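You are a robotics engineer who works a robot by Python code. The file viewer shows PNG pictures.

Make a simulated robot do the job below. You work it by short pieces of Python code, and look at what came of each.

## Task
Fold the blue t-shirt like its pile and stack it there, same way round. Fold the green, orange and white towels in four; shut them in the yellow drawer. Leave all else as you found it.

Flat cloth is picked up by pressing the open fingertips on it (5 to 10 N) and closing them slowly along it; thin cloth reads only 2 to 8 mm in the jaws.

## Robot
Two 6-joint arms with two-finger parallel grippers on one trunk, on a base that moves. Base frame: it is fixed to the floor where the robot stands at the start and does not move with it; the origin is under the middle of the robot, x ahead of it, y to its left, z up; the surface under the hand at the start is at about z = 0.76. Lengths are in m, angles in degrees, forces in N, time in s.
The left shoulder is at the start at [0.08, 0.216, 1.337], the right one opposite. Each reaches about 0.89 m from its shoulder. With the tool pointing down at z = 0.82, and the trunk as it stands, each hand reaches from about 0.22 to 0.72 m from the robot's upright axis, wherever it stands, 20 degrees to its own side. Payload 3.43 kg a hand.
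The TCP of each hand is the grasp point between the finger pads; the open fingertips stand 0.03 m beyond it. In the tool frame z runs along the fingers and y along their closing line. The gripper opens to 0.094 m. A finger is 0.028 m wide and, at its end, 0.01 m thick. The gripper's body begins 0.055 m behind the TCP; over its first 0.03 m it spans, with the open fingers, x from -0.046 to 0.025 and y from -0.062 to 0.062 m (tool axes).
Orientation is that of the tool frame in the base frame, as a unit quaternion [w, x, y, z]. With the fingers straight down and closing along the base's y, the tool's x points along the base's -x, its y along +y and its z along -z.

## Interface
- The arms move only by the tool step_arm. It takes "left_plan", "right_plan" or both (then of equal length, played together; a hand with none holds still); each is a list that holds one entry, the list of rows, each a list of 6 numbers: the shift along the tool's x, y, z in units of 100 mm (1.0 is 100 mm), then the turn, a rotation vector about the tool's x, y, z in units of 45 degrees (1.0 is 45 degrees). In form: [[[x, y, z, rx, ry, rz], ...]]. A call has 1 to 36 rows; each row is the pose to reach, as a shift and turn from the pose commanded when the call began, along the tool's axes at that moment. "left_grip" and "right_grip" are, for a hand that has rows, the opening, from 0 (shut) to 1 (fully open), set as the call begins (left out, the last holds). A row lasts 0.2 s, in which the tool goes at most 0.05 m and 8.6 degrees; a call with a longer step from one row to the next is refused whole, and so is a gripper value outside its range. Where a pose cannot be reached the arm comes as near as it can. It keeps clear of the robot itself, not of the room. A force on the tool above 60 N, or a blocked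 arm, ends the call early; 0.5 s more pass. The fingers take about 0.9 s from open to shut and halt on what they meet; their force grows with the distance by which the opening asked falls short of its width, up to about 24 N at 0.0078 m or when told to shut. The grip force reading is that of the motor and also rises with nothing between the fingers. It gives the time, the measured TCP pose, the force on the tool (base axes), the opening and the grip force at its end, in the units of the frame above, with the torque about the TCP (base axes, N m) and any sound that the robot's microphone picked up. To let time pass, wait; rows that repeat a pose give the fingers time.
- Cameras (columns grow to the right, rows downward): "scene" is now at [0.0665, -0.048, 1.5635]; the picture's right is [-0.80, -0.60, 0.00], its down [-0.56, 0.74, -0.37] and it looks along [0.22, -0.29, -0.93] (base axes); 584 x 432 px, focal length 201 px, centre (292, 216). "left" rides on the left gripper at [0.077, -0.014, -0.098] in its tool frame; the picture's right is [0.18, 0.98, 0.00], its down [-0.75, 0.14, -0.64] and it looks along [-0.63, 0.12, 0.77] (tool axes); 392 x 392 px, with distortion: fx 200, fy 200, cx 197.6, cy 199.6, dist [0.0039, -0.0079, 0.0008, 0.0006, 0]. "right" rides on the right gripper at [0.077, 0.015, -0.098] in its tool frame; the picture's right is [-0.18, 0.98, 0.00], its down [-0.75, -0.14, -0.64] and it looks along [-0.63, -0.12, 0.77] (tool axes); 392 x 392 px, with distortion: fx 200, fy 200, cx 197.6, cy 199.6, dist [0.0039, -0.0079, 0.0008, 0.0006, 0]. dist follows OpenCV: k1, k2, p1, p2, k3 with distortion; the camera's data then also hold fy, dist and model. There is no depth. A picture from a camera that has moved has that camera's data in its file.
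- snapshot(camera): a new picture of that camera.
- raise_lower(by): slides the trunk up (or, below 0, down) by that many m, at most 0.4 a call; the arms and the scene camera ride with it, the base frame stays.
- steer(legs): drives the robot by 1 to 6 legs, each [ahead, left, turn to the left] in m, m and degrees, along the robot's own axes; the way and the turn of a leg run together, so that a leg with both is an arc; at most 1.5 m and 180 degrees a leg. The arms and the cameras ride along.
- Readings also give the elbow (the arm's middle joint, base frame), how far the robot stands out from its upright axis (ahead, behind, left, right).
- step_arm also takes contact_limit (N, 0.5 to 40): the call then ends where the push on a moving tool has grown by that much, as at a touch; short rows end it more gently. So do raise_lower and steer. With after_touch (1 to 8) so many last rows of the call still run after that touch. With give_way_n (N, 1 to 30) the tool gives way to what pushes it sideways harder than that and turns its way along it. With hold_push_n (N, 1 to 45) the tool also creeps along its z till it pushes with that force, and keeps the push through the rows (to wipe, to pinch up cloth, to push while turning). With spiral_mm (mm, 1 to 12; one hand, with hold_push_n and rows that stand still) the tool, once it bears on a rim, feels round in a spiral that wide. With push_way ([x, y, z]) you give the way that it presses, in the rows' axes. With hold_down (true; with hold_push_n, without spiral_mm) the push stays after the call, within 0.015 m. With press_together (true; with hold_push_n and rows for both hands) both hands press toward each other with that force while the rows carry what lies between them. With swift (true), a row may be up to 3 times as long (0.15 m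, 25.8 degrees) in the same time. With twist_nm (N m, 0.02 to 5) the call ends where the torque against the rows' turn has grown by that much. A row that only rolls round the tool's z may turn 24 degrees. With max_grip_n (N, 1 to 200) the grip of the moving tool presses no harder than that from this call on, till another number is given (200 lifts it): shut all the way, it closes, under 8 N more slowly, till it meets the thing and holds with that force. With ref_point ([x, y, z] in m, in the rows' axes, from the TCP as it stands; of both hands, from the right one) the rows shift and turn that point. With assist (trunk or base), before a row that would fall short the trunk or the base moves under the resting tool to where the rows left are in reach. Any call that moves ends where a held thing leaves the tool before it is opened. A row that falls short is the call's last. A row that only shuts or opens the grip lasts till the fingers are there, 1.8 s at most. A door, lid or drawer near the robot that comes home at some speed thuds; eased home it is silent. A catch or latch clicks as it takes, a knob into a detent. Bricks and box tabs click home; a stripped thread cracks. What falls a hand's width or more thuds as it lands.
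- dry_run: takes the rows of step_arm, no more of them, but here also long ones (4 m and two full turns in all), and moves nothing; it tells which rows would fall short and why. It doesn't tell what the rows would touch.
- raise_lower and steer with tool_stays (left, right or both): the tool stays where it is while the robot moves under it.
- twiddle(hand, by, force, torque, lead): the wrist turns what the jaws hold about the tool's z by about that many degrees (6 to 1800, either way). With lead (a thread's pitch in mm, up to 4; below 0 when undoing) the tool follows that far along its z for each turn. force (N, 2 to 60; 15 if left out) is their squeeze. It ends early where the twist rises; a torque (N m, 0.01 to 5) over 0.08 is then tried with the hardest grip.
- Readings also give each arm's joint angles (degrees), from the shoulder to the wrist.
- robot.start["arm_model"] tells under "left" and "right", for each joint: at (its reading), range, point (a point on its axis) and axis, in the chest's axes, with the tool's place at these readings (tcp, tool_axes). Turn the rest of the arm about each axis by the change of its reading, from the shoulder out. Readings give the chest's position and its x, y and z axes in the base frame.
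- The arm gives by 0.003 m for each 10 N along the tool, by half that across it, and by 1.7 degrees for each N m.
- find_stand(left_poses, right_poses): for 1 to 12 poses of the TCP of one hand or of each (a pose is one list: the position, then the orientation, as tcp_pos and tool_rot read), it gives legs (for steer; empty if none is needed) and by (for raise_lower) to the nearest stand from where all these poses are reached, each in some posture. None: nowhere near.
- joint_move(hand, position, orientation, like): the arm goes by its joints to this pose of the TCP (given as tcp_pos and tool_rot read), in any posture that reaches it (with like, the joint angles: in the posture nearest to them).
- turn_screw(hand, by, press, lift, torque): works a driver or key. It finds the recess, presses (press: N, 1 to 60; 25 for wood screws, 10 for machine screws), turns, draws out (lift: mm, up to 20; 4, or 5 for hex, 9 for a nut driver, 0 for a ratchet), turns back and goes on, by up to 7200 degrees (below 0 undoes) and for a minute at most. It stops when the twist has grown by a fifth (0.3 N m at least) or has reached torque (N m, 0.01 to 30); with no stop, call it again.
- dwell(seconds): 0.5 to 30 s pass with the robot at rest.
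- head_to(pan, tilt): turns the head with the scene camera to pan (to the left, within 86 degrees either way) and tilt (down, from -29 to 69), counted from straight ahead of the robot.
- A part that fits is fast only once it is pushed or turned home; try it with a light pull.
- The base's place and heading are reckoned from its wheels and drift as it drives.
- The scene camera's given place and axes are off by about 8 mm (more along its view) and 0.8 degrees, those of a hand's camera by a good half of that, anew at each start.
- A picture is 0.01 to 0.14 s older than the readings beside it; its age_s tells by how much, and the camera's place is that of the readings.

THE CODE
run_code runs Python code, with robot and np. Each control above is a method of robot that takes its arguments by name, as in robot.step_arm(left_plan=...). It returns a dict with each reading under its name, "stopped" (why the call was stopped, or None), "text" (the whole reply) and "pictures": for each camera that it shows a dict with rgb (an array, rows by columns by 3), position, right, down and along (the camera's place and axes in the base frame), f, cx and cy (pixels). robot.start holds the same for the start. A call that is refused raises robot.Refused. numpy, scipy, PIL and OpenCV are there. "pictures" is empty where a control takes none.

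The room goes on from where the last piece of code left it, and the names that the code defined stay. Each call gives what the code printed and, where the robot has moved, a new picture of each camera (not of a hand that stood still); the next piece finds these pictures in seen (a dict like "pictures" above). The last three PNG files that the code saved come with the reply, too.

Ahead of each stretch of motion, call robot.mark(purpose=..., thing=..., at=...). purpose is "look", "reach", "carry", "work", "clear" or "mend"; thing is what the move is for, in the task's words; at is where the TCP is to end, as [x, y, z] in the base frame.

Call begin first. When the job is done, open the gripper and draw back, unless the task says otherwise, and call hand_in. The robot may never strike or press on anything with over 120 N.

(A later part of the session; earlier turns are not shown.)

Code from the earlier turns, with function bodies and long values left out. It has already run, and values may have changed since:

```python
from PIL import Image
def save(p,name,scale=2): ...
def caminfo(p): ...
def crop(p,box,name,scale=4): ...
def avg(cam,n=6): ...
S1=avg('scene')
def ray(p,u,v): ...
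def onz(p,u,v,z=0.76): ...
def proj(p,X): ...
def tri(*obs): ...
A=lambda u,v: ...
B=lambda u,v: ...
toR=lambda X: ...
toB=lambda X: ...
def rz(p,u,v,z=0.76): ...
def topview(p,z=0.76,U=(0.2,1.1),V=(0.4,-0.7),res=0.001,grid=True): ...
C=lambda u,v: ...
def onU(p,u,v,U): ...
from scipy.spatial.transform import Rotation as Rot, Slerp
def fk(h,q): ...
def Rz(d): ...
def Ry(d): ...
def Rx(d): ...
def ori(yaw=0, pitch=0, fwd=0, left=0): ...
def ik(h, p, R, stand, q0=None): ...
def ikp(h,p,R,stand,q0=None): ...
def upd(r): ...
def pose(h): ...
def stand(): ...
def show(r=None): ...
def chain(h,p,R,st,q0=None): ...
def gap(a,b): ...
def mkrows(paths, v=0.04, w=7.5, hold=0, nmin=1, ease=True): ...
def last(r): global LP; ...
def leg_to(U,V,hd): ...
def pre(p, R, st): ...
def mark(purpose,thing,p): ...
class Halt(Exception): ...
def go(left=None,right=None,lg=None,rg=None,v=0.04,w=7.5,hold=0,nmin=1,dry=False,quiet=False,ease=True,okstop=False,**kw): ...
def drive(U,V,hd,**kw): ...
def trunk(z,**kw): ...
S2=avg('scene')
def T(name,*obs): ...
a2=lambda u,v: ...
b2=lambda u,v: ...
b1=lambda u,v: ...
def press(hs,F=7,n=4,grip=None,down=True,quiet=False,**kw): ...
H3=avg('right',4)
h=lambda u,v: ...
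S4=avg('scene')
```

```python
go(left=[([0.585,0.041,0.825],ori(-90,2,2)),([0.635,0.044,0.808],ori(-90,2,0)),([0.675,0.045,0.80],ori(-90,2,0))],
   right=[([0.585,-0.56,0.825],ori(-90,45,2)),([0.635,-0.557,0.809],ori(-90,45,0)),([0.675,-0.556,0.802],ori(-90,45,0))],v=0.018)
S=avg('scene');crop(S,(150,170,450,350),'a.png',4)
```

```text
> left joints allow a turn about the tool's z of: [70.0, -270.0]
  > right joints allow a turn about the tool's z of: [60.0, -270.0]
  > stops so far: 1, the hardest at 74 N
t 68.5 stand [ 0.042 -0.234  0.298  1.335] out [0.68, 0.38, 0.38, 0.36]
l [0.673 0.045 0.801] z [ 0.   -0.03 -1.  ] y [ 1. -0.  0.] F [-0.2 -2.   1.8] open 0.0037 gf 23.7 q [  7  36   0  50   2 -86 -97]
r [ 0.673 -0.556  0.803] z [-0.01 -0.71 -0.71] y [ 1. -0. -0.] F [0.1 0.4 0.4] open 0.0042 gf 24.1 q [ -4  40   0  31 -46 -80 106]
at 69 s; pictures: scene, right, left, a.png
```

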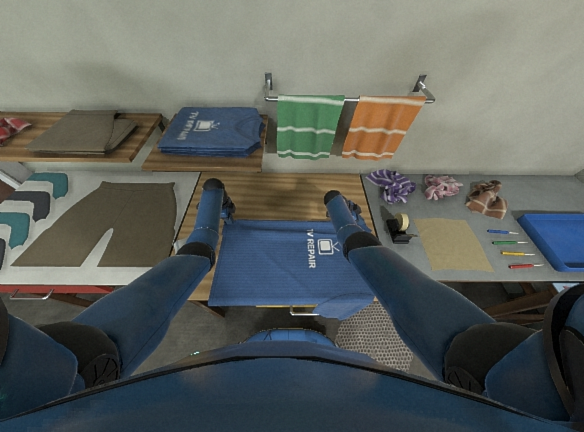

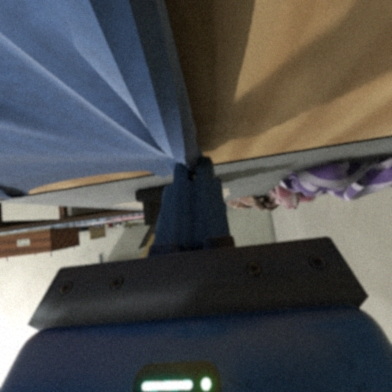

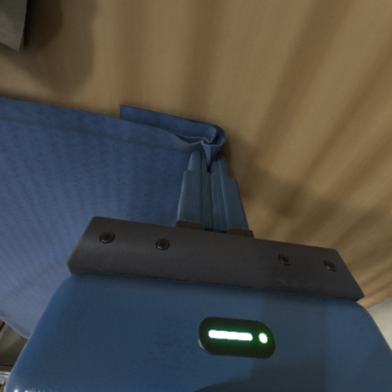

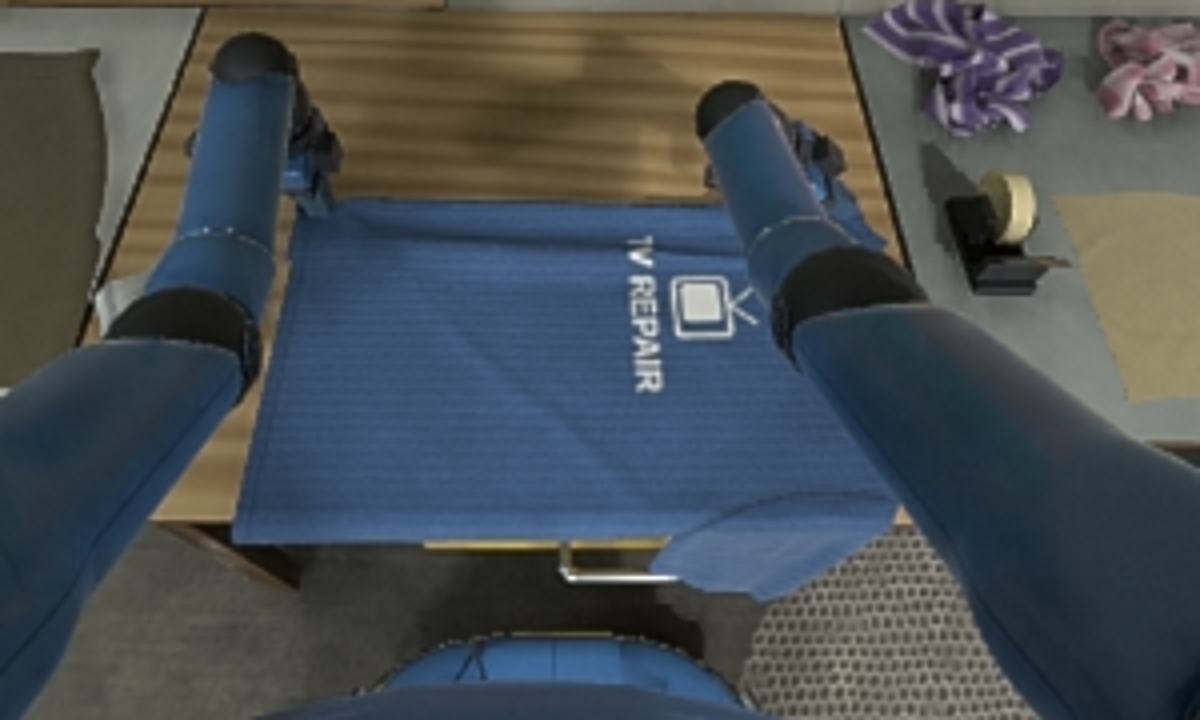

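```python
mark('clear','blue t-shirt',[0.675,-0.556,0.85])
pl,Rl=pose('left');pr,Rr=pose('right')
go(left=[(pl+[0.003,0,0.004],Rl)],right=[(pr+[0.003,0,0.004],Rr)],lg=0.33,rg=0.33,nmin=3,quiet=True)
mark('reach','blue t-shirt',[0.40,-0.565,0.793])
go(left=[([0.675,0.045,0.85],ori(-90,2,0)),([0.55,0.045,0.87],ori(-90,0,0)),([0.41,0.045,0.85],ori(-90,0,0))],
   right=[([0.675,-0.55,0.85],ori(-90,40,0)),([0.55,-0.56,0.87],ori(-90,20,0)),([0.41,-0.565,0.85],ori(-90,0,0))])
S=avg('scene');Image.fromarray(topview(S,U=(0.2,0.85),V=(0.35,-0.75))).save('a.png')
```

```text
> left joints allow a turn about the tool's z of: [70.0, -270.0]
  > right joints allow a turn about the tool's z of: [100.0, -240.0]
  > the left wrist leant on something, up to 40 N
  > hardest press of base, trunk or arm so far: 34 N
  > stops so far: 1, the hardest at 74 N
t 73.0 stand [ 0.043 -0.234  0.304  1.335] out [0.42, 0.38, 0.38, 0.38]
l [0.41  0.044 0.85 ] z [-0.01 -0.01 -1.  ] y [ 1.    0.   -0.01] F [ 1.8  2.  -0.6] open 0.0307 gf 0.0 q [  12   -8    0  120    0 -112 -102]
r [ 0.41  -0.564  0.85 ] z [ 0.  0. -1.] y [ 1. -0.  0.] F [0.8 0.6 0.7] open 0.031 gf 0.1 q [  22   -6    0  118    0 -112   68]
at 73 s; hardest press of base, trunk or arm so far: 34 N; pictures: scene, right, left, a.png
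```

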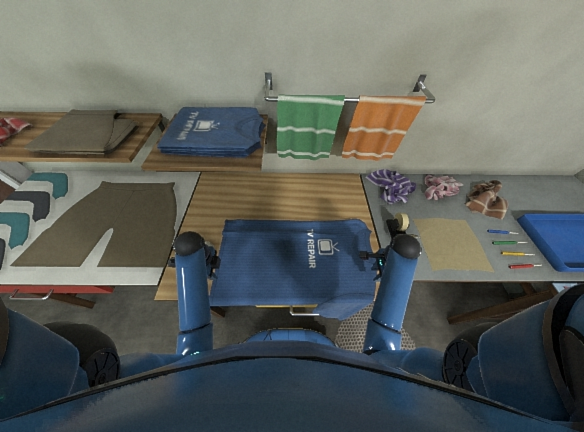

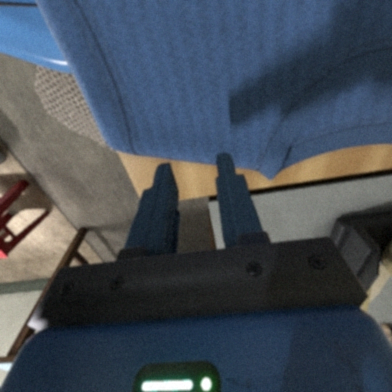

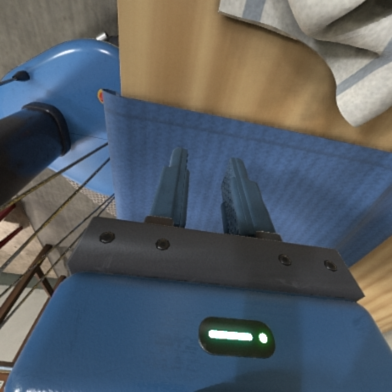

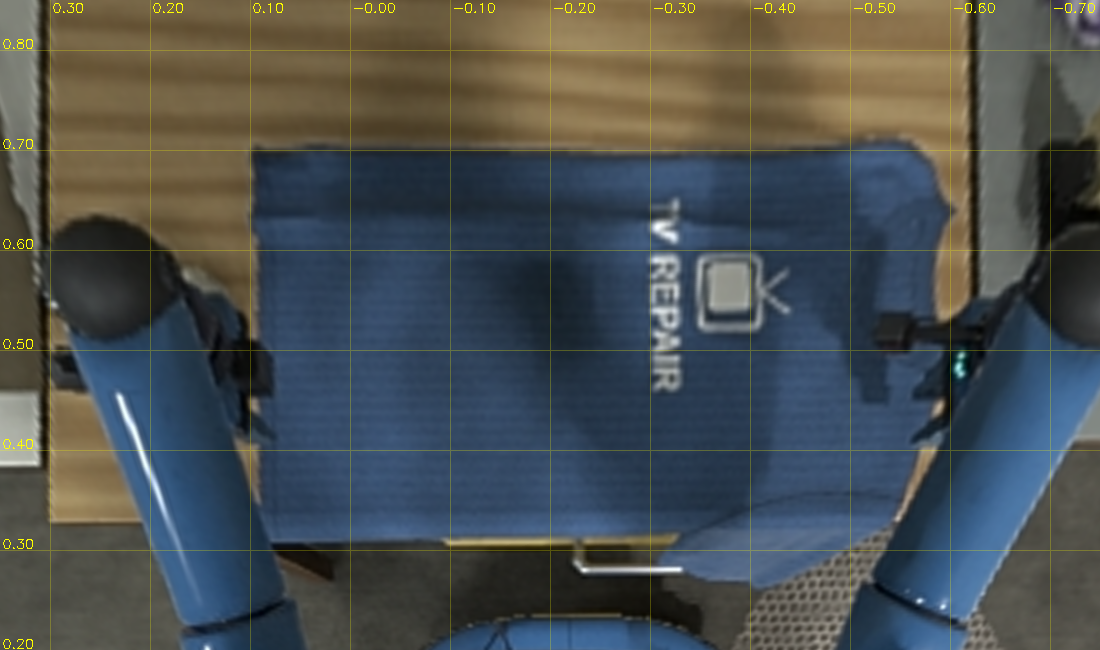

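```python
pl=seen['left'];pr=seen['right']
print('hem',[rz(pl,*uv,0.764)[:2] for uv in [(104,92),(120,96),(210,114),(300,131),(390,149)]],'table edge',rz(pl,119,40)[:2])
print('shoulder',[rz(pr,*uv,0.764)[:2] for uv in [(113,150),(135,153),(195,161),(250,168),(271,179),(330,152)]],'table corner',rz(pr,208,198)[:2],rz(pr,128,175)[:2],rz(pr,390,171)[:2])
Image.fromarray(topview(pr,0.764,U=(0.28,0.65),V=(-0.4,-0.7),res=0.0005)).save('a.png')
```

```text
hem [array([0.3259, 0.0671]), array([0.3388, 0.0665]), array([0.4159, 0.0668]), array([0.5011, 0.068 ]), array([0.5972, 0.0689])] table edge [0.3388 0.1039]
shoulder [array([ 0.3249, -0.5603]), array([ 0.3451, -0.5675]), array([ 0.4025, -0.5875]), array([ 0.4583, -0.6065]), array([ 0.4808, -0.625 ]), array([ 0.5375, -0.6027])] table corner [ 0.408  -0.6421] [ 0.3257 -0.5929] [ 0.6107 -0.6414]
at 73 s; hardest press of base, trunk or arm so far: 34 N; pictures: a.png
```

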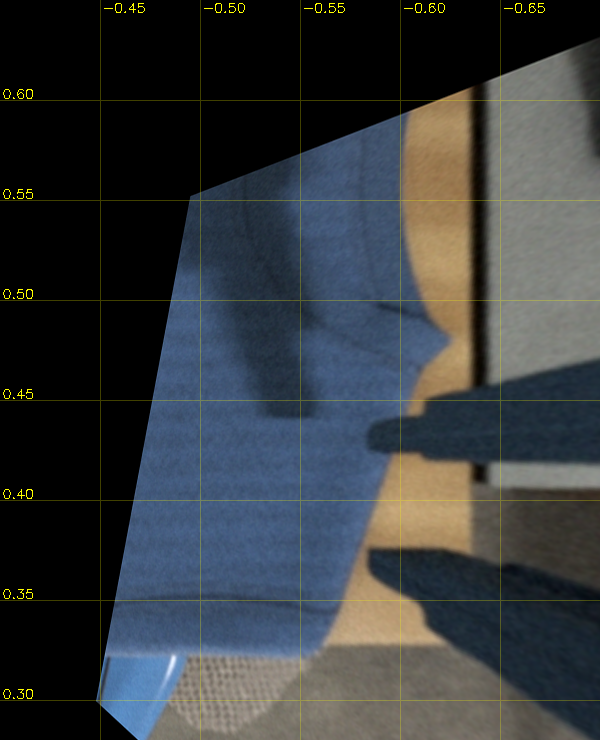

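```python
mark('reach','blue t-shirt',[0.412,-0.56,0.793])
go(left=[([0.416,0.038,0.798],ori(-90))],right=[([0.412,-0.559,0.798],ori(-90))],lg=0.6,rg=0.6,v=0.02,quiet=True)
press(['left','right'],7,5,down=False)
press(['left','right'],7,7,grip=0.0,down=False)
```

```text
> left joints allow a turn about the tool's z of: [70.0, -270.0]
  > right joints allow a turn about the tool's z of: [100.0, -240.0]
  > hardest press of base, trunk or arm so far: 34 N
  > stops so far: 1, the hardest at 74 N
t 75.4 stand [ 0.042 -0.235  0.304  1.336] out [0.42, 0.38, 0.38, 0.38]
l [0.416 0.038 0.793] z [ 0.  0. -1.] y [ 1. -0.  0.] F [-0.6  1.1  6.8] open 0.0566 gf 0.1 q [  10   -9    0  110    0 -101 -101]
r [ 0.412 -0.559  0.793] z [ 0. -0. -1.] y [ 1. -0.  0.] F [1.3 0.1 2.5] open 0.0562 gf 0.1 q [  21   -7    0  109    0 -101   69]
  > left joints allow a turn about the tool's z of: [70.0, -270.0]
  > right joints allow a turn about the tool's z of: [100.0, -240.0]
  > hardest press of base, trunk or arm so far: 34 N
  > stops so far: 1, the hardest at 74 N
t 79.6 stand [ 0.041 -0.234  0.298  1.335] out [0.42, 0.38, 0.38, 0.38]
l [0.416 0.038 0.793] z [ 0.  0. -1.] y [ 1.   -0.01  0.  ] F [ 1.2 -0.5  6.7] open 0.0038 gf 23.7 q [  10   -9    0  110    0 -101 -101]
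r [ 0.412 -0.559  0.792] z [-0. -0. -1.] y [ 1. -0. -0.] F [0.5 0.6 7.2] open 0.0038 gf 24.2 q [  21   -7    0  109    0 -101   69]
at 80 s; hardest press of base, trunk or arm so far: 34 N; pictures: scene, right, left
```

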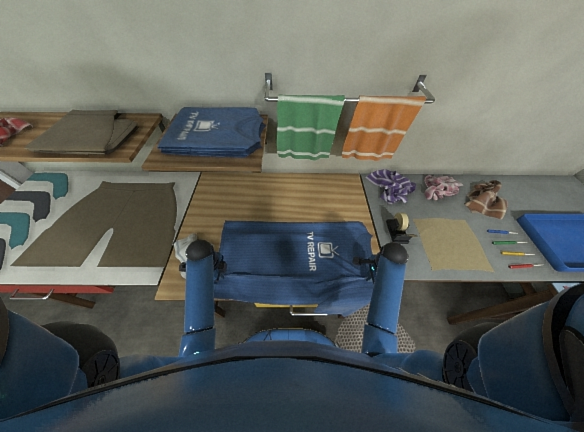

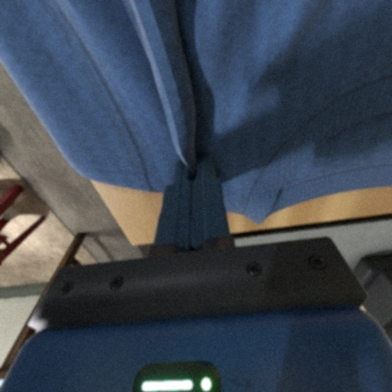

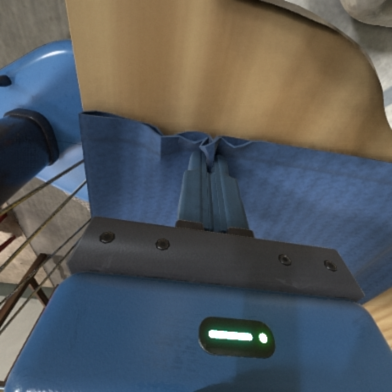

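```python
S=avg('scene');Image.fromarray(topview(S,U=(0.2,0.85),V=(0.35,-0.75))).save('a.png')
```

```text
at 80 s; hardest press of base, trunk or arm so far: 34 N; pictures: a.png
```

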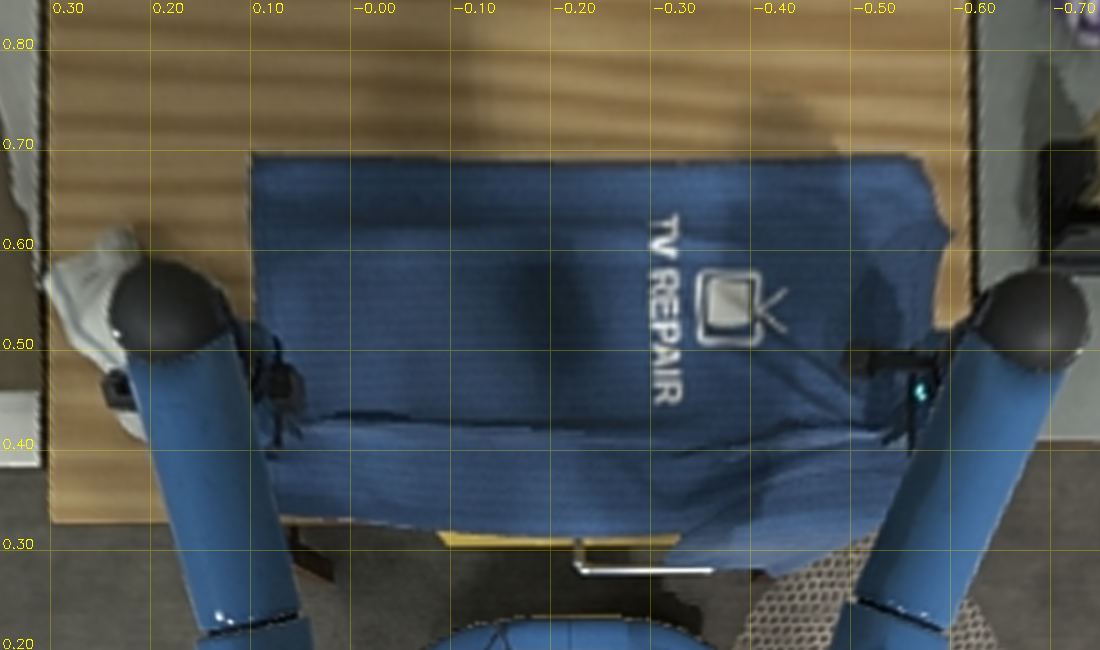

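```python
mark('work','blue t-shirt',[0.612,-0.561,1.017])
def both(pts,vl,vr,yaw=-90):
    return dict(left=[([u,vl,z],ori(yaw,0,f)) for u,z,f in pts],right=[([u,vr,z],ori(yaw,0,f)) for u,z,f in pts])
go(**both([(0.428,0.83,2),(0.48,0.905,12),(0.55,0.975,22),(0.607,1.02,26)],0.040,-0.561),v=0.028)
S=avg('scene');crop(S,(150,150,450,350),'a.png',4)
```

```text
> left joints allow a turn about the tool's z of: [70.0, -260.0]
  > right joints allow a turn about the tool's z of: [90.0, -250.0]
  > hardest press of base, trunk or arm so far: 34 N
  > stops so far: 1, the hardest at 74 N
t 82.5 stand [ 0.043 -0.234  0.304  1.335] out [0.59, 0.38, 0.38, 0.37]
l [0.607 0.04  1.017] z [ 0.44  0.   -0.9 ] y [0.9  0.   0.44] F [-0.8 -0.8  1.1] open 0.0037 gf 23.8 q [   8   18    0  117    4 -109  -96]
r [ 0.607 -0.56   1.018] z [ 0.43  0.   -0.9 ] y [ 0.9  -0.    0.43] F [ 0.2  1.4 -1.5] open 0.0038 gf 24.1 q [  16   20    0  115    7 -109   78]
at 84 s; hardest press of base, trunk or arm so far: 34 N; pictures: scene, right, left, a.png
```

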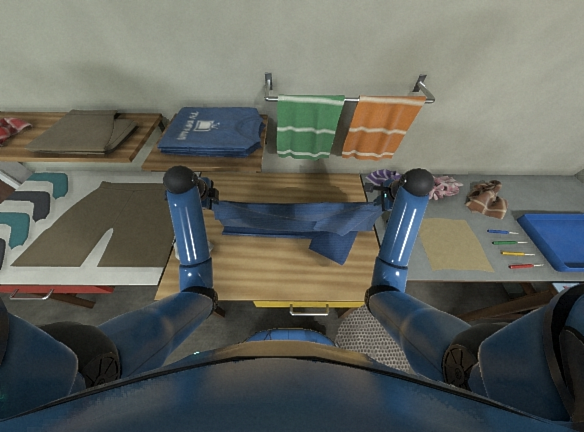

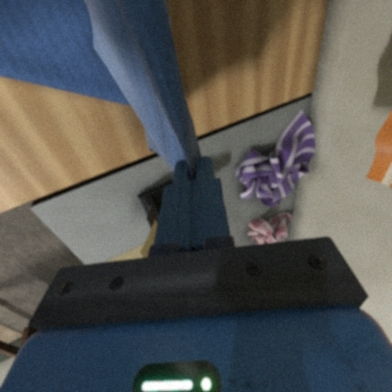

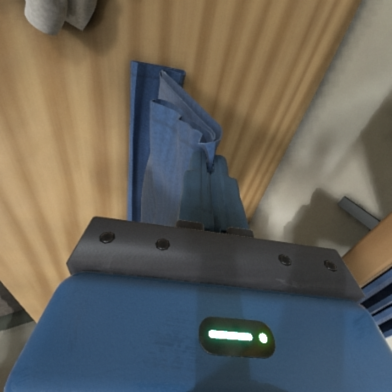

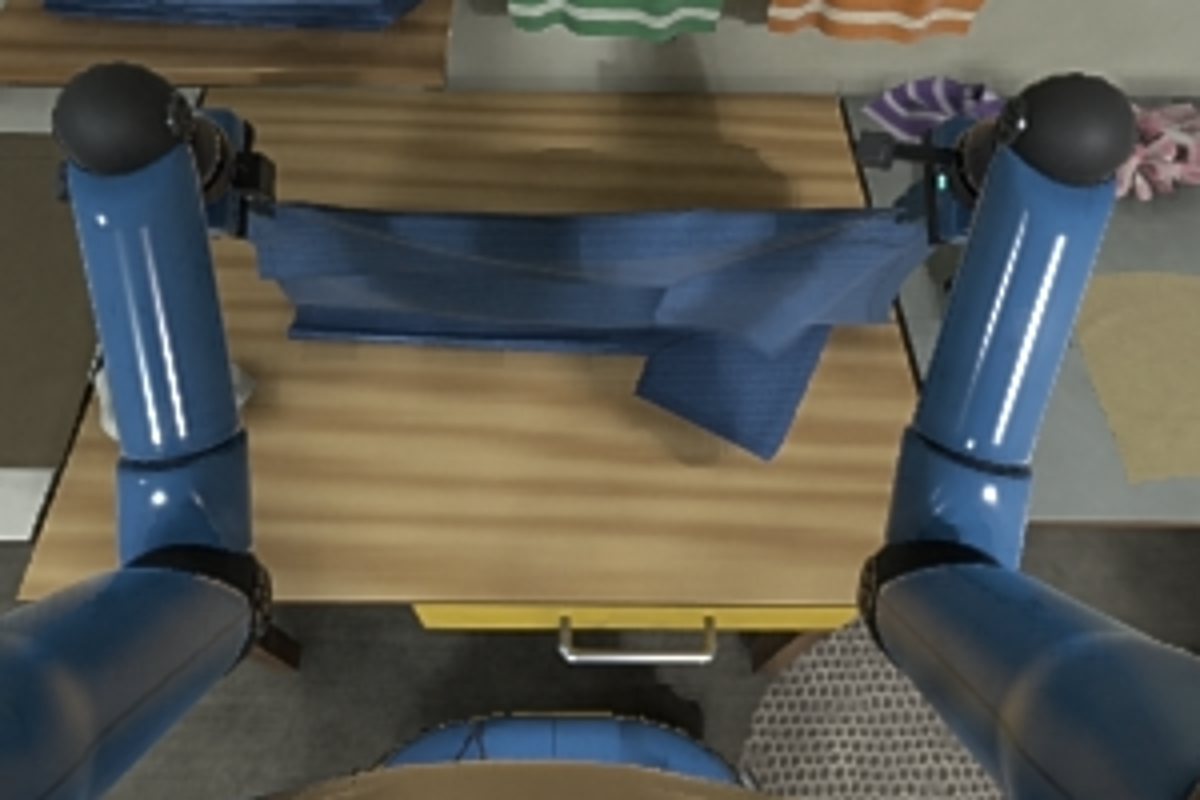

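```python
a=lambda u,v:(150+u/4,150+v/4)
pr=avg('right',4);pl=avg('left',4)
T('sleeve tip',(S,*a(772,357)),(pr,96,49))
T('hem corner hanging',(S,*a(260,277)),(pl,151,100))
print('far panel corner',rz(pl,131,61,0.763),'fold',rz(pl,185,71,0.765),rz(S,*a(290,336)))
print('far sleeve',rz(S,*a(769,460)),rz(S,*a(637,394)))
save(pr,'a.png',2.5);save(pl,'b.png',2.5)
```

```text
sleeve tip [ 0.602 -0.472  0.743] [0.0023, 0.0023]
hem corner hanging [0.597 0.07  0.925] [0.0055, 0.0055]
far panel corner [0.6206 0.07   0.763 ] fold [0.7014 0.0678 0.765 ] [0.6186 0.0941 0.76  ]
far sleeve [ 0.4707 -0.4452  0.76  ] [ 0.5467 -0.3084  0.76  ]
at 85 s; hardest press of base, trunk or arm so far: 34 N; pictures: a.png, b.png
```

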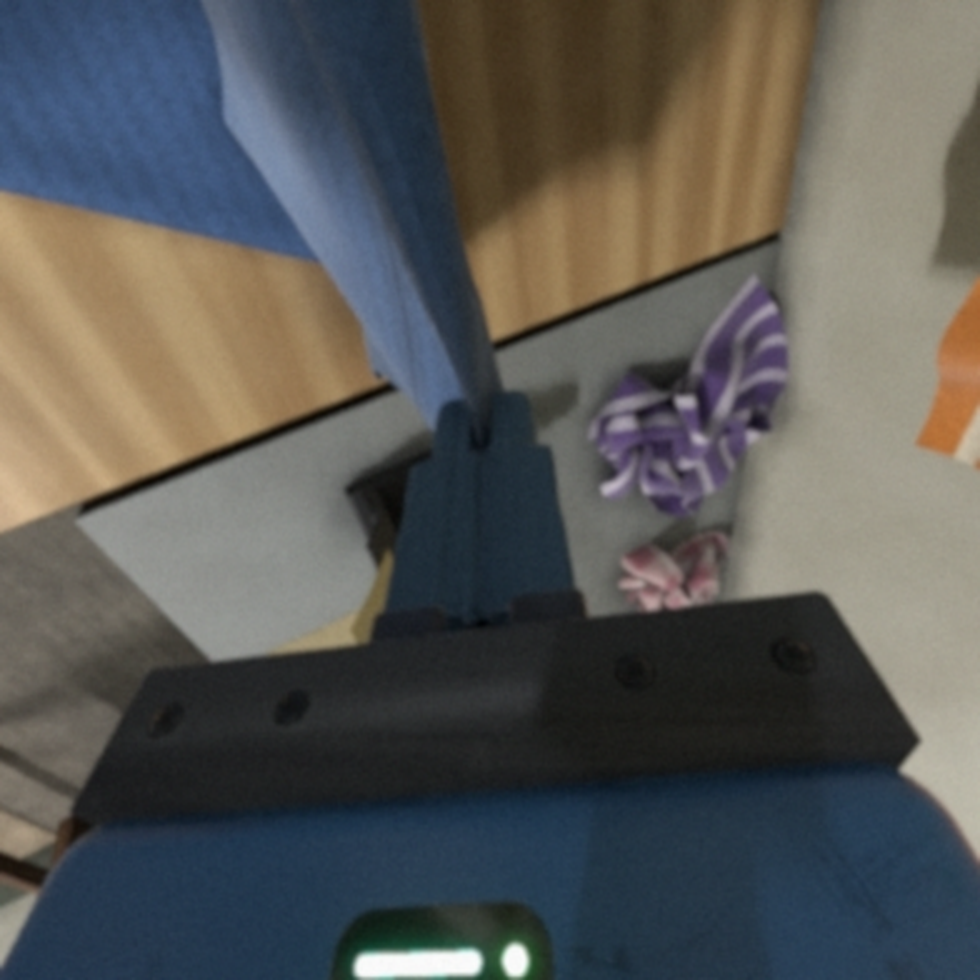

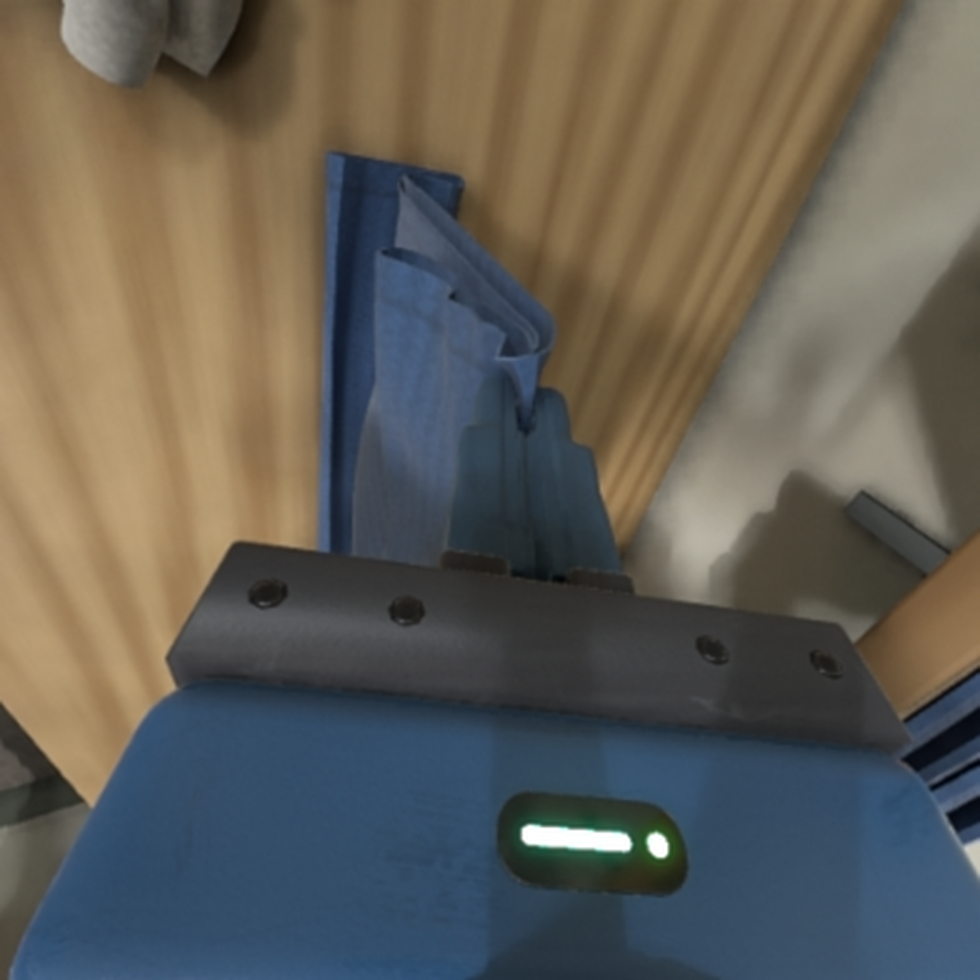

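```python
def fix(p):
    q=dict(p);r,d,a_=[np.array(p[k],float) for k in('right','down','along')]
    Q=Rot.from_rotvec(d*0.013).as_matrix()
    q['right'],q['down'],q['along']=Q@r,Q@d,Q@a_;q['position']=np.array(p['position'])+0.009*r;return q
def scene(n=5): return fix(avg('scene',n))
print(rz(fix(S),*a(290,336)),rz(fix(S1),*A(286,911)),rz(fix(S1),*A(787,394)))
T('sleeve tip',(fix(S),*a(772,357)),(pr,96,49))
mark('work','blue t-shirt',[0.425,-0.561,0.803])
pts=[(0.608,0.992,22),(0.553,0.93,14),(0.50,0.87,7),(0.46,0.828,2),(0.427,0.806,0)]
m=both(pts,0.040,-0.561)
m['left']=[([0.632,0.041,1.03],ori(-90,0,26))]+m['left'];m['right']=[([0.662,-0.559,1.033],ori(-90,0,24))]+m['right']
go(**m,v=0.018)
S=scene();Image.fromarray(topview(S,0.765,U=(0.2,0.85),V=(0.35,-0.75))).save('a.png')
```

```text
[0.6192 0.0715 0.76  ] [0.3232 0.064  0.76  ] [ 1.0228 -0.6551  0.76  ]
sleeve tip [ 0.596 -0.481  0.764] [0.0068, 0.0068]
  > left joints allow a turn about the tool's z of: [70.0, -270.0]
  > right joints allow a turn about the tool's z of: [100.0, -240.0]
  > hardest press of base, trunk or arm so far: 34 N
  > stops so far: 1, the hardest at 74 N
t 89.7 stand [ 0.042 -0.234  0.298  1.335] out [0.43, 0.38, 0.38, 0.38]
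l [0.427 0.04  0.806] z [ 0. -0. -1.] y [1. 0. 0.] F [ 0.1 -0.4  0.5] open 0.0037 gf 24.2 q [  11   -7    0  111    0 -104 -101]
r [ 0.427 -0.563  0.806] z [ 0. -0. -1.] y [1. 0. 0.] F [2.8 0.4 0. ] open 0.0038 gf 24.0 q [  21   -5    0  108    0 -104   70]
at 90 s; hardest press of base, trunk or arm so far: 34 N; pictures: scene, right, left, a.png
```

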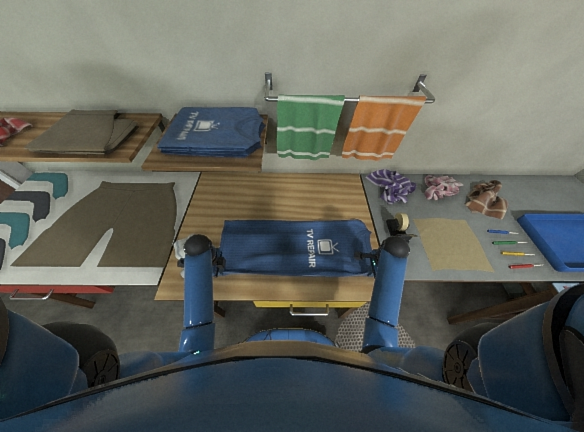

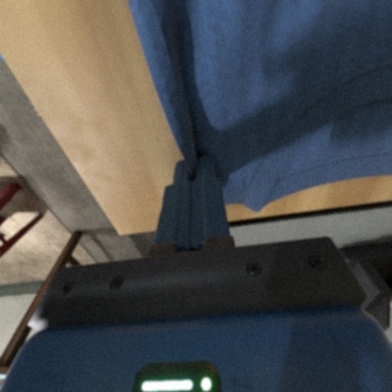

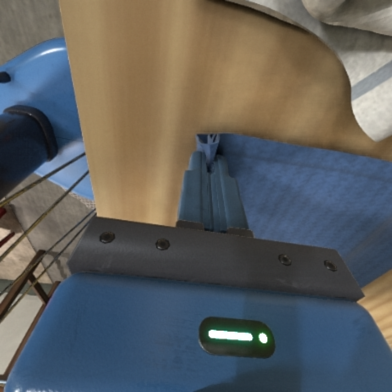

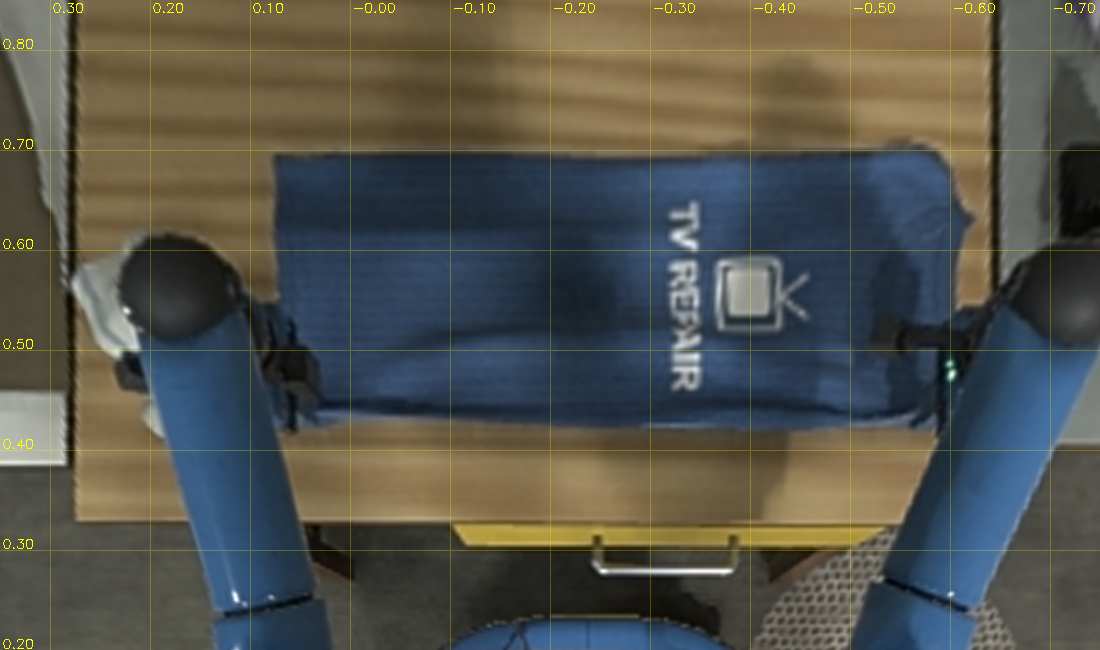

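```python
mark('clear','blue t-shirt',[0.42,-0.563,0.86])
pl,Rl=pose('left');pr,Rr=pose('right')
go(left=[(pl+[-0.008,0,0.002],Rl)],right=[(pr+[-0.008,0,0.002],Rr)],lg=0.33,rg=0.33,nmin=3,quiet=True)
go(left=[([0.413,0.04,0.86],ori(-90,0,3))],right=[([0.413,-0.563,0.86],ori(-90,0,3))])
S5=scene(8);Image.fromarray(topview(S5,0.765,U=(0.2,0.85),V=(0.35,-0.75))).save('a.png')
crop(S5,(130,60,300,190),'b.png',7)
Image.fromarray(topview(S5,1.125,U=(0.65,1.15),V=(0.35,-0.25),res=0.0005)).save('c.png')
```

```text
> left joints allow a turn about the tool's z of: [70.0, -270.0]
  > right joints allow a turn about the tool's z of: [100.0, -240.0]
  > hardest press of base, trunk or arm so far: 34 N
  > stops so far: 1, the hardest at 74 N
t 91.8 stand [ 0.042 -0.234  0.298  1.335] out [0.42, 0.38, 0.38, 0.38]
l [0.414 0.04  0.86 ] z [ 0.05  0.   -1.  ] y [1.   0.   0.05] F [0.2 0.  0.6] open 0.0307 gf 0.1 q [  11   -8    0  122    0 -111 -101]
r [ 0.413 -0.563  0.86 ] z [ 0.05 -0.   -1.  ] y [1.   0.   0.05] F [ 0.1 -0.9  0.1] open 0.0307 gf 0.0 q [  22   -6    0  120    1 -111   68]
at 92 s; hardest press of base, trunk or arm so far: 34 N; pictures: scene, right, left, a.png, b.png, c.png
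```

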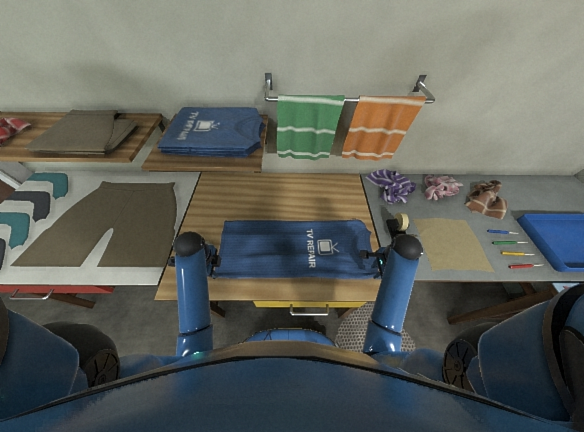

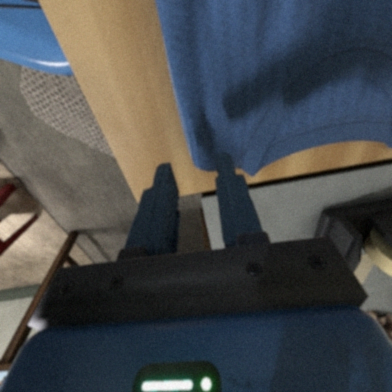

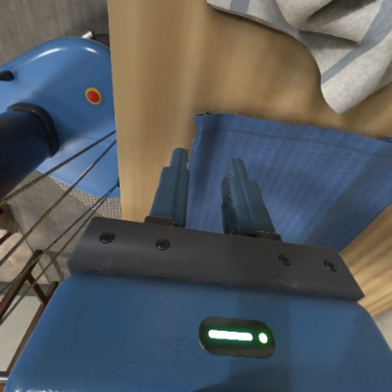

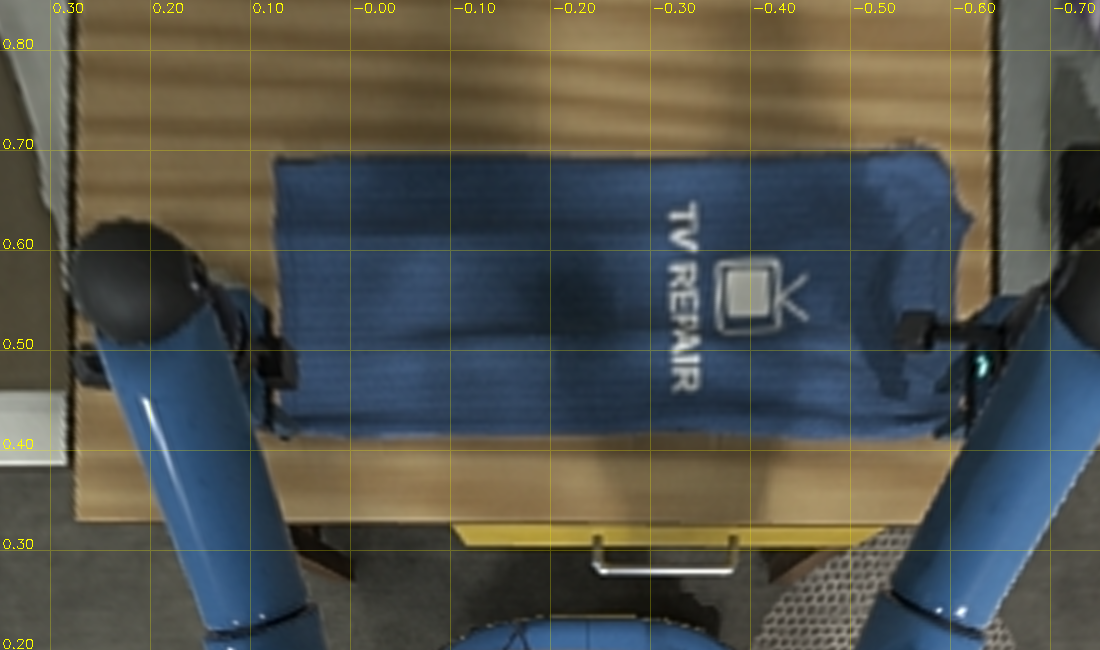

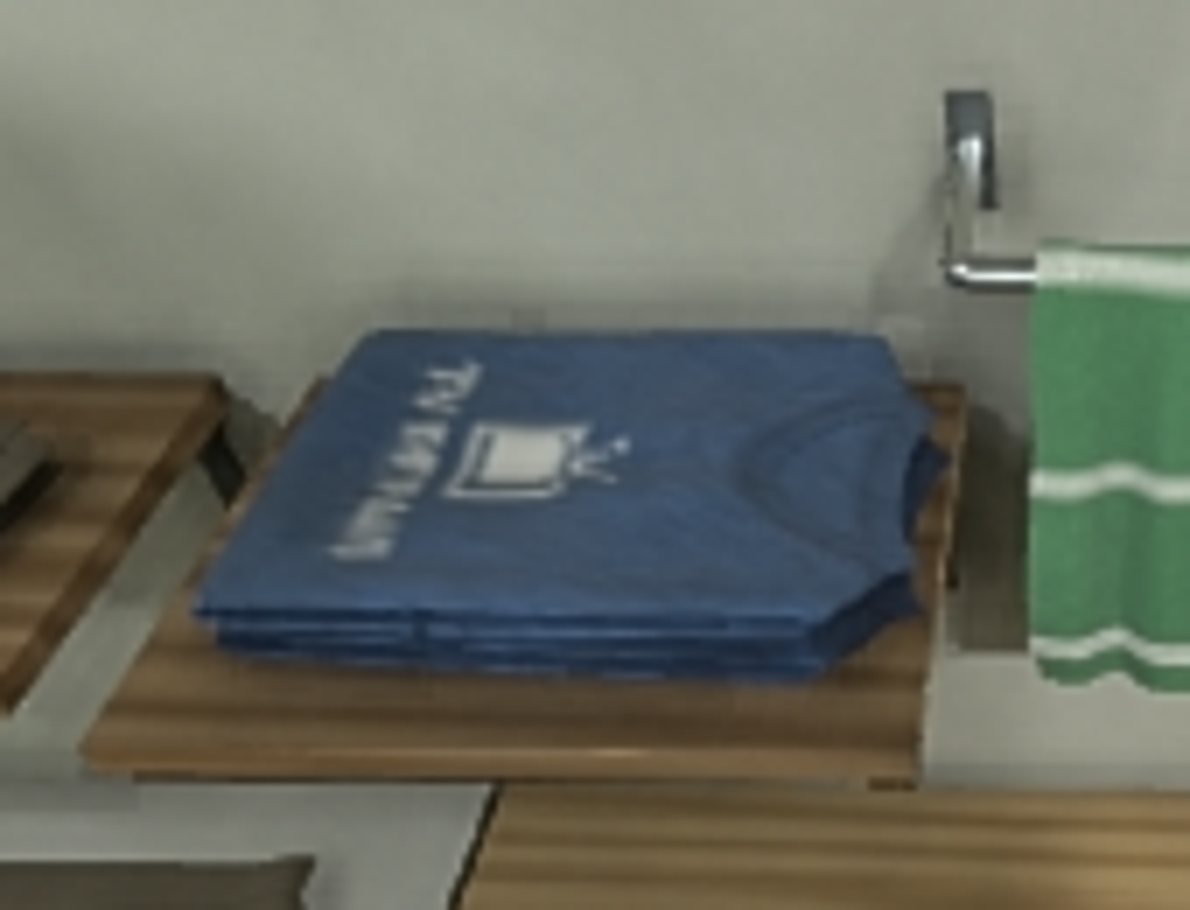

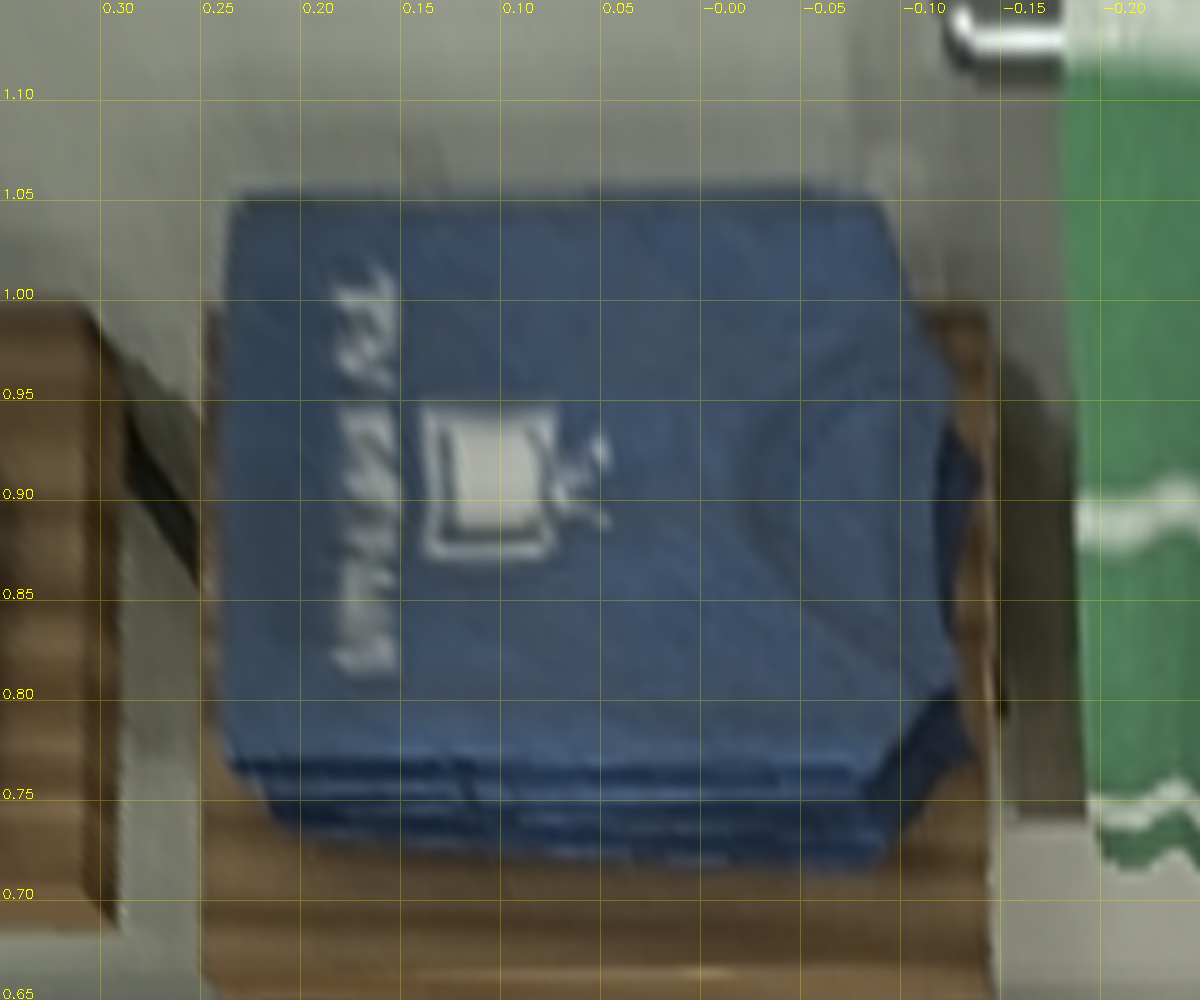

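```python
F1,F2=fix(S1),fix(S2);a5=lambda u,v:(130+u/7,60+v/7)
T('shelf FR',(F1,*B(1015,598)),(F2,*a2(978,716)),(S5,*a5(920,754)),(H3,*h(682,208)))
T('shelf FL',(F1,*B(30,592)),(F2,*a2(77,706)),(S5,*a5(80,746)))
T('shelf BR',(F1,*B(943,188)),(F2,*a2(950,351)),(S5,*a5(963,385)))
T('pile fold front',(F1,*B(163,432)),(F2,*a2(205,558)),(S5,*a5(193,605)))
T('pile fold back',(F1,*B(285,130)),(F2,*a2(372,298)),(S5,*a5(376,330)))
T('pile sh front',(F1,*B(908,445)),(F2,*a2(878,572)),(S5,*a5(812,621)))
T('tv corner',(F1,*B(420,311)),(F2,*a2(458,452)),(S5,*a5(447,494)))
T('tv ant',(F1,*B(606,254)),(F2,*a2(634,406)),(S5,*a5(622,442)))
T('collar near',(F2,*a2(952,520)),(S5,*a5(912,568)),(H3,*h(745,388)))
T('rail L',(F1,*b1(135,203)),(F2,*b2(85,203)),(S5,*a5(953,272)),(H3,*h(742,585)))
T('plate L',(F1,*b1(110,110)),(F2,*b2(72,113)),(S5,*a5(970,150)))
def caps(h_,p,R,st,q0=None):
    q,e,el,wr=ik(h_,p,R,st,q0);sh=Rz(st[2])@np.array([0.08,0.216 if h_=='left' else -0.216,0])+np.array([st[0],st[1],st[3]])
    P=[(x,0.055) for x in np.linspace(sh,el,8)]+[(x,0.04) for x in np.linspace(el,wr,12)]+[(x,0.04) for x in np.linspace(wr,p-0.08*R[:,2],5)]
    P+=[(p+R@np.array(o),r_) for o,r_ in [((0,0,0.015),0.018),((0,0,-0.02),0.022),((-0.012,0.035,-0.07),0.034),((-0.012,-0.035,-0.07),0.034),((0.08,0,-0.108),0.025),((0.05,0,-0.12),0.025)]]
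    return q,e,np.array([x for x,_ in P]),np.array([r_ for _,r_ in P])
def clear(a_,b_): return (np.linalg.norm(a_[2][:,None]-b_[2][None],axis=-1)-a_[3][:,None]-b_[3][None]).min()
res=[]
for th in (15,25,35,45):
  for Vc in (-0.08,-0.03,0.02,0.07):
    for pf,pn,ln in ((40,40,30),(45,45,40),(50,45,40),(35,40,40)):
        st=(0.13,Vc,th,1.505);E=0;G=1;el=99
        for V,z in ((-0.10,1.50),(0.05,1.34),(0.215,1.18)):
            a_=caps('left',np.array([0.795,V,z]),ori(0,pn,0,-ln),st,[-30,60,0,50,0,-60,0]);b_=caps('right',np.array([0.99,V,z]),ori(0,pf),st,[0,60,0,50,0,-60,0])
            E=max(E,a_[1],b_[1]);G=min(G,clear(a_,b_));el=min(el,a_[0][3],b_[0][3])
        res.append((round(E,3),-round(G,3),round(el),th,Vc,pf,pn,ln))
for x in sorted(res)[:14]: print(x)
```

```text
shelf FR [ 0.692 -0.141  1.099] [0.0016, 0.0008, 0.0003, 0.0024]
shelf FL [0.679 0.261 1.111] [0.0008, 0.0014, 0.0007]
shelf BR [ 1.01  -0.143  1.115] [0.0006, 0.0014, 0.0008]
pile fold front [0.744 0.214 1.145] [0.001, 0.0013, 0.0004]
pile fold back [1.005 0.202 1.148] [0.0015, 0.0026, 0.0011]
pile sh front [ 0.718 -0.095  1.159] [0.0003, 0.0014, 0.0012]
tv corner [0.839 0.117 1.144] [0.0012, 0.0009, 0.0003]
tv ant [0.887 0.033 1.146] [0.0007, 0.0004, 0.0009]
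collar near [ 0.803 -0.133  1.129] [0.0022, 0.0018, 0.0009]
rail L [ 0.895 -0.159  1.233] [0.0043, 0.0019, 0.0025, 0.0035]
plate L [ 1.003 -0.159  1.247] [0.0006, 0.0003, 0.0005]
(np.float64(0.0), np.float64(0.035), 29, 45, -0.08, 45, 45, 40)
(np.float64(0.0), np.float64(0.035), 29, 45, -0.08, 50, 45, 40)
(np.float64(0.0), np.float64(0.037), 28, 45, -0.08, 40, 40, 30)
(np.float64(0.0), np.float64(0.037), 40, 45, -0.03, 50, 45, 40)
(np.float64(0.0), np.float64(0.039), 33, 45, -0.03, 40, 40, 30)
(np.float64(0.0), np.float64(0.039), 39, 35, -0.03, 50, 45, 40)
(np.float64(0.0), np.float64(0.04), 35, 35, -0.03, 45, 45, 40)
(np.float64(0.0), np.float64(0.04), 55, 35, 0.02, 50, 45, 40)
(np.float64(0.0), np.float64(0.042), 37, 45, 0.02, 50, 45, 40)
(np.float64(0.0), np.float64(0.042), 40, 45, -0.03, 45, 45, 40)
(np.float64(0.0), np.float64(0.042), 52, 35, 0.02, 45, 45, 40)
(np.float64(0.0), np.float64(0.043), 27, 35, -0.03, 40, 40, 30)
(np.float64(0.0), np.float64(0.043), 42, 35, 0.02, 35, 40, 40)
(np.float64(0.0), np.float64(0.043), 42, 35, 0.02, 40, 40, 30)
at 92 s; hardest press of base, trunk or arm so far: 34 N; pictures: none, as the robot has not moved
```

```python
def tip2tcp(t,R): return np.asarray(t,float)-0.03*R[:,2]
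res=[]
for th in (25,35,45):
  for Vc in (-0.14,-0.09,-0.04,0.01):
    for pf,pn in ((35,35),(45,45),(35,45)):
      for ln,lf in ((45,30),(45,45),(30,30)):
        st=(0.13,Vc,th,1.505);E=0;G=[];el=99
        for (V,z),k in zip(((-0.10,1.475),(0.05,1.32),(0.21,1.16)),(1,0.5,0)):
            Rn=ori(0,pn,0,-ln);Rf=ori(0,pf,0,lf*k)
            a_=caps('left',tip2tcp([0.795,V,z],Rn),Rn,st,[-30,60,0,50,0,-60,0]);b_=caps('right',tip2tcp([0.995,V,z],Rf),Rf,st,[0,60,0,50,0,-60,0])
            E=max(E,a_[1],b_[1]);G.append(round(float(clear(a_,b_)),3));el=min(el,a_[0][3],b_[0][3])
        res.append((round(float(E),3),-min(G),round(el),th,Vc,pf,pn,ln,lf,G))
for x in sorted(res)[:20]: print(x)
```

```text
(0.0, -0.046, 26, 35, -0.04, 35, 45, 45, 45, [0.052, 0.049, 0.046])
(0.0, -0.046, 34, 45, -0.09, 35, 45, 45, 30, [0.047, 0.048, 0.046])
(0.0, -0.046, 34, 45, -0.09, 35, 45, 45, 45, [0.052, 0.049, 0.046])
(0.0, -0.046, 45, 45, -0.04, 35, 45, 45, 45, [0.052, 0.049, 0.046])
(0.0, -0.046, 47, 35, 0.01, 35, 45, 45, 45, [0.052, 0.049, 0.046])
(0.0, -0.045, 26, 35, -0.04, 35, 45, 45, 30, [0.048, 0.045, 0.046])
(0.0, -0.045, 51, 45, 0.01, 35, 45, 45, 45, [0.052, 0.045, 0.046])
(0.0, -0.044, 16, 45, -0.04, 35, 35, 45, 45, [0.051, 0.047, 0.044])
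(0.0, -0.044, 26, 35, -0.04, 35, 35, 45, 30, [0.048, 0.046, 0.044])
(0.0, -0.044, 26, 35, -0.04, 35, 35, 45, 45, [0.051, 0.047, 0.044])
(0.0, -0.044, 34, 45, 0.01, 35, 35, 45, 45, [0.051, 0.047, 0.044])
(0.0, -0.044, 47, 35, 0.01, 35, 35, 45, 45, [0.051, 0.047, 0.044])
(0.0, -0.04, 16, 45, -0.04, 35, 35, 45, 30, [0.04, 0.042, 0.044])
(0.0, -0.039, 47, 35, 0.01, 35, 35, 45, 30, [0.041, 0.039, 0.044])
(0.0, -0.037, 45, 45, -0.04, 35, 45, 45, 30, [0.039, 0.037, 0.046])
(0.0, -0.034, 47, 35, 0.01, 35, 45, 45, 30, [0.039, 0.034, 0.046])
(0.0, -0.032, 34, 45, 0.01, 35, 35, 45, 30, [0.032, 0.032, 0.044])
(0.0, -0.027, 51, 45, 0.01, 35, 45, 45, 30, [0.03, 0.027, 0.046])
(0.0, -0.026, 28, 45, -0.09, 35, 35, 30, 30, [0.046, 0.026, 0.043])
(0.0, -0.026, 34, 45, -0.09, 35, 45, 30, 30, [0.045, 0.026, 0.045])
at 92 s; hardest press of base, trunk or arm so far: 34 N; pictures: none, as the robot has not moved
```

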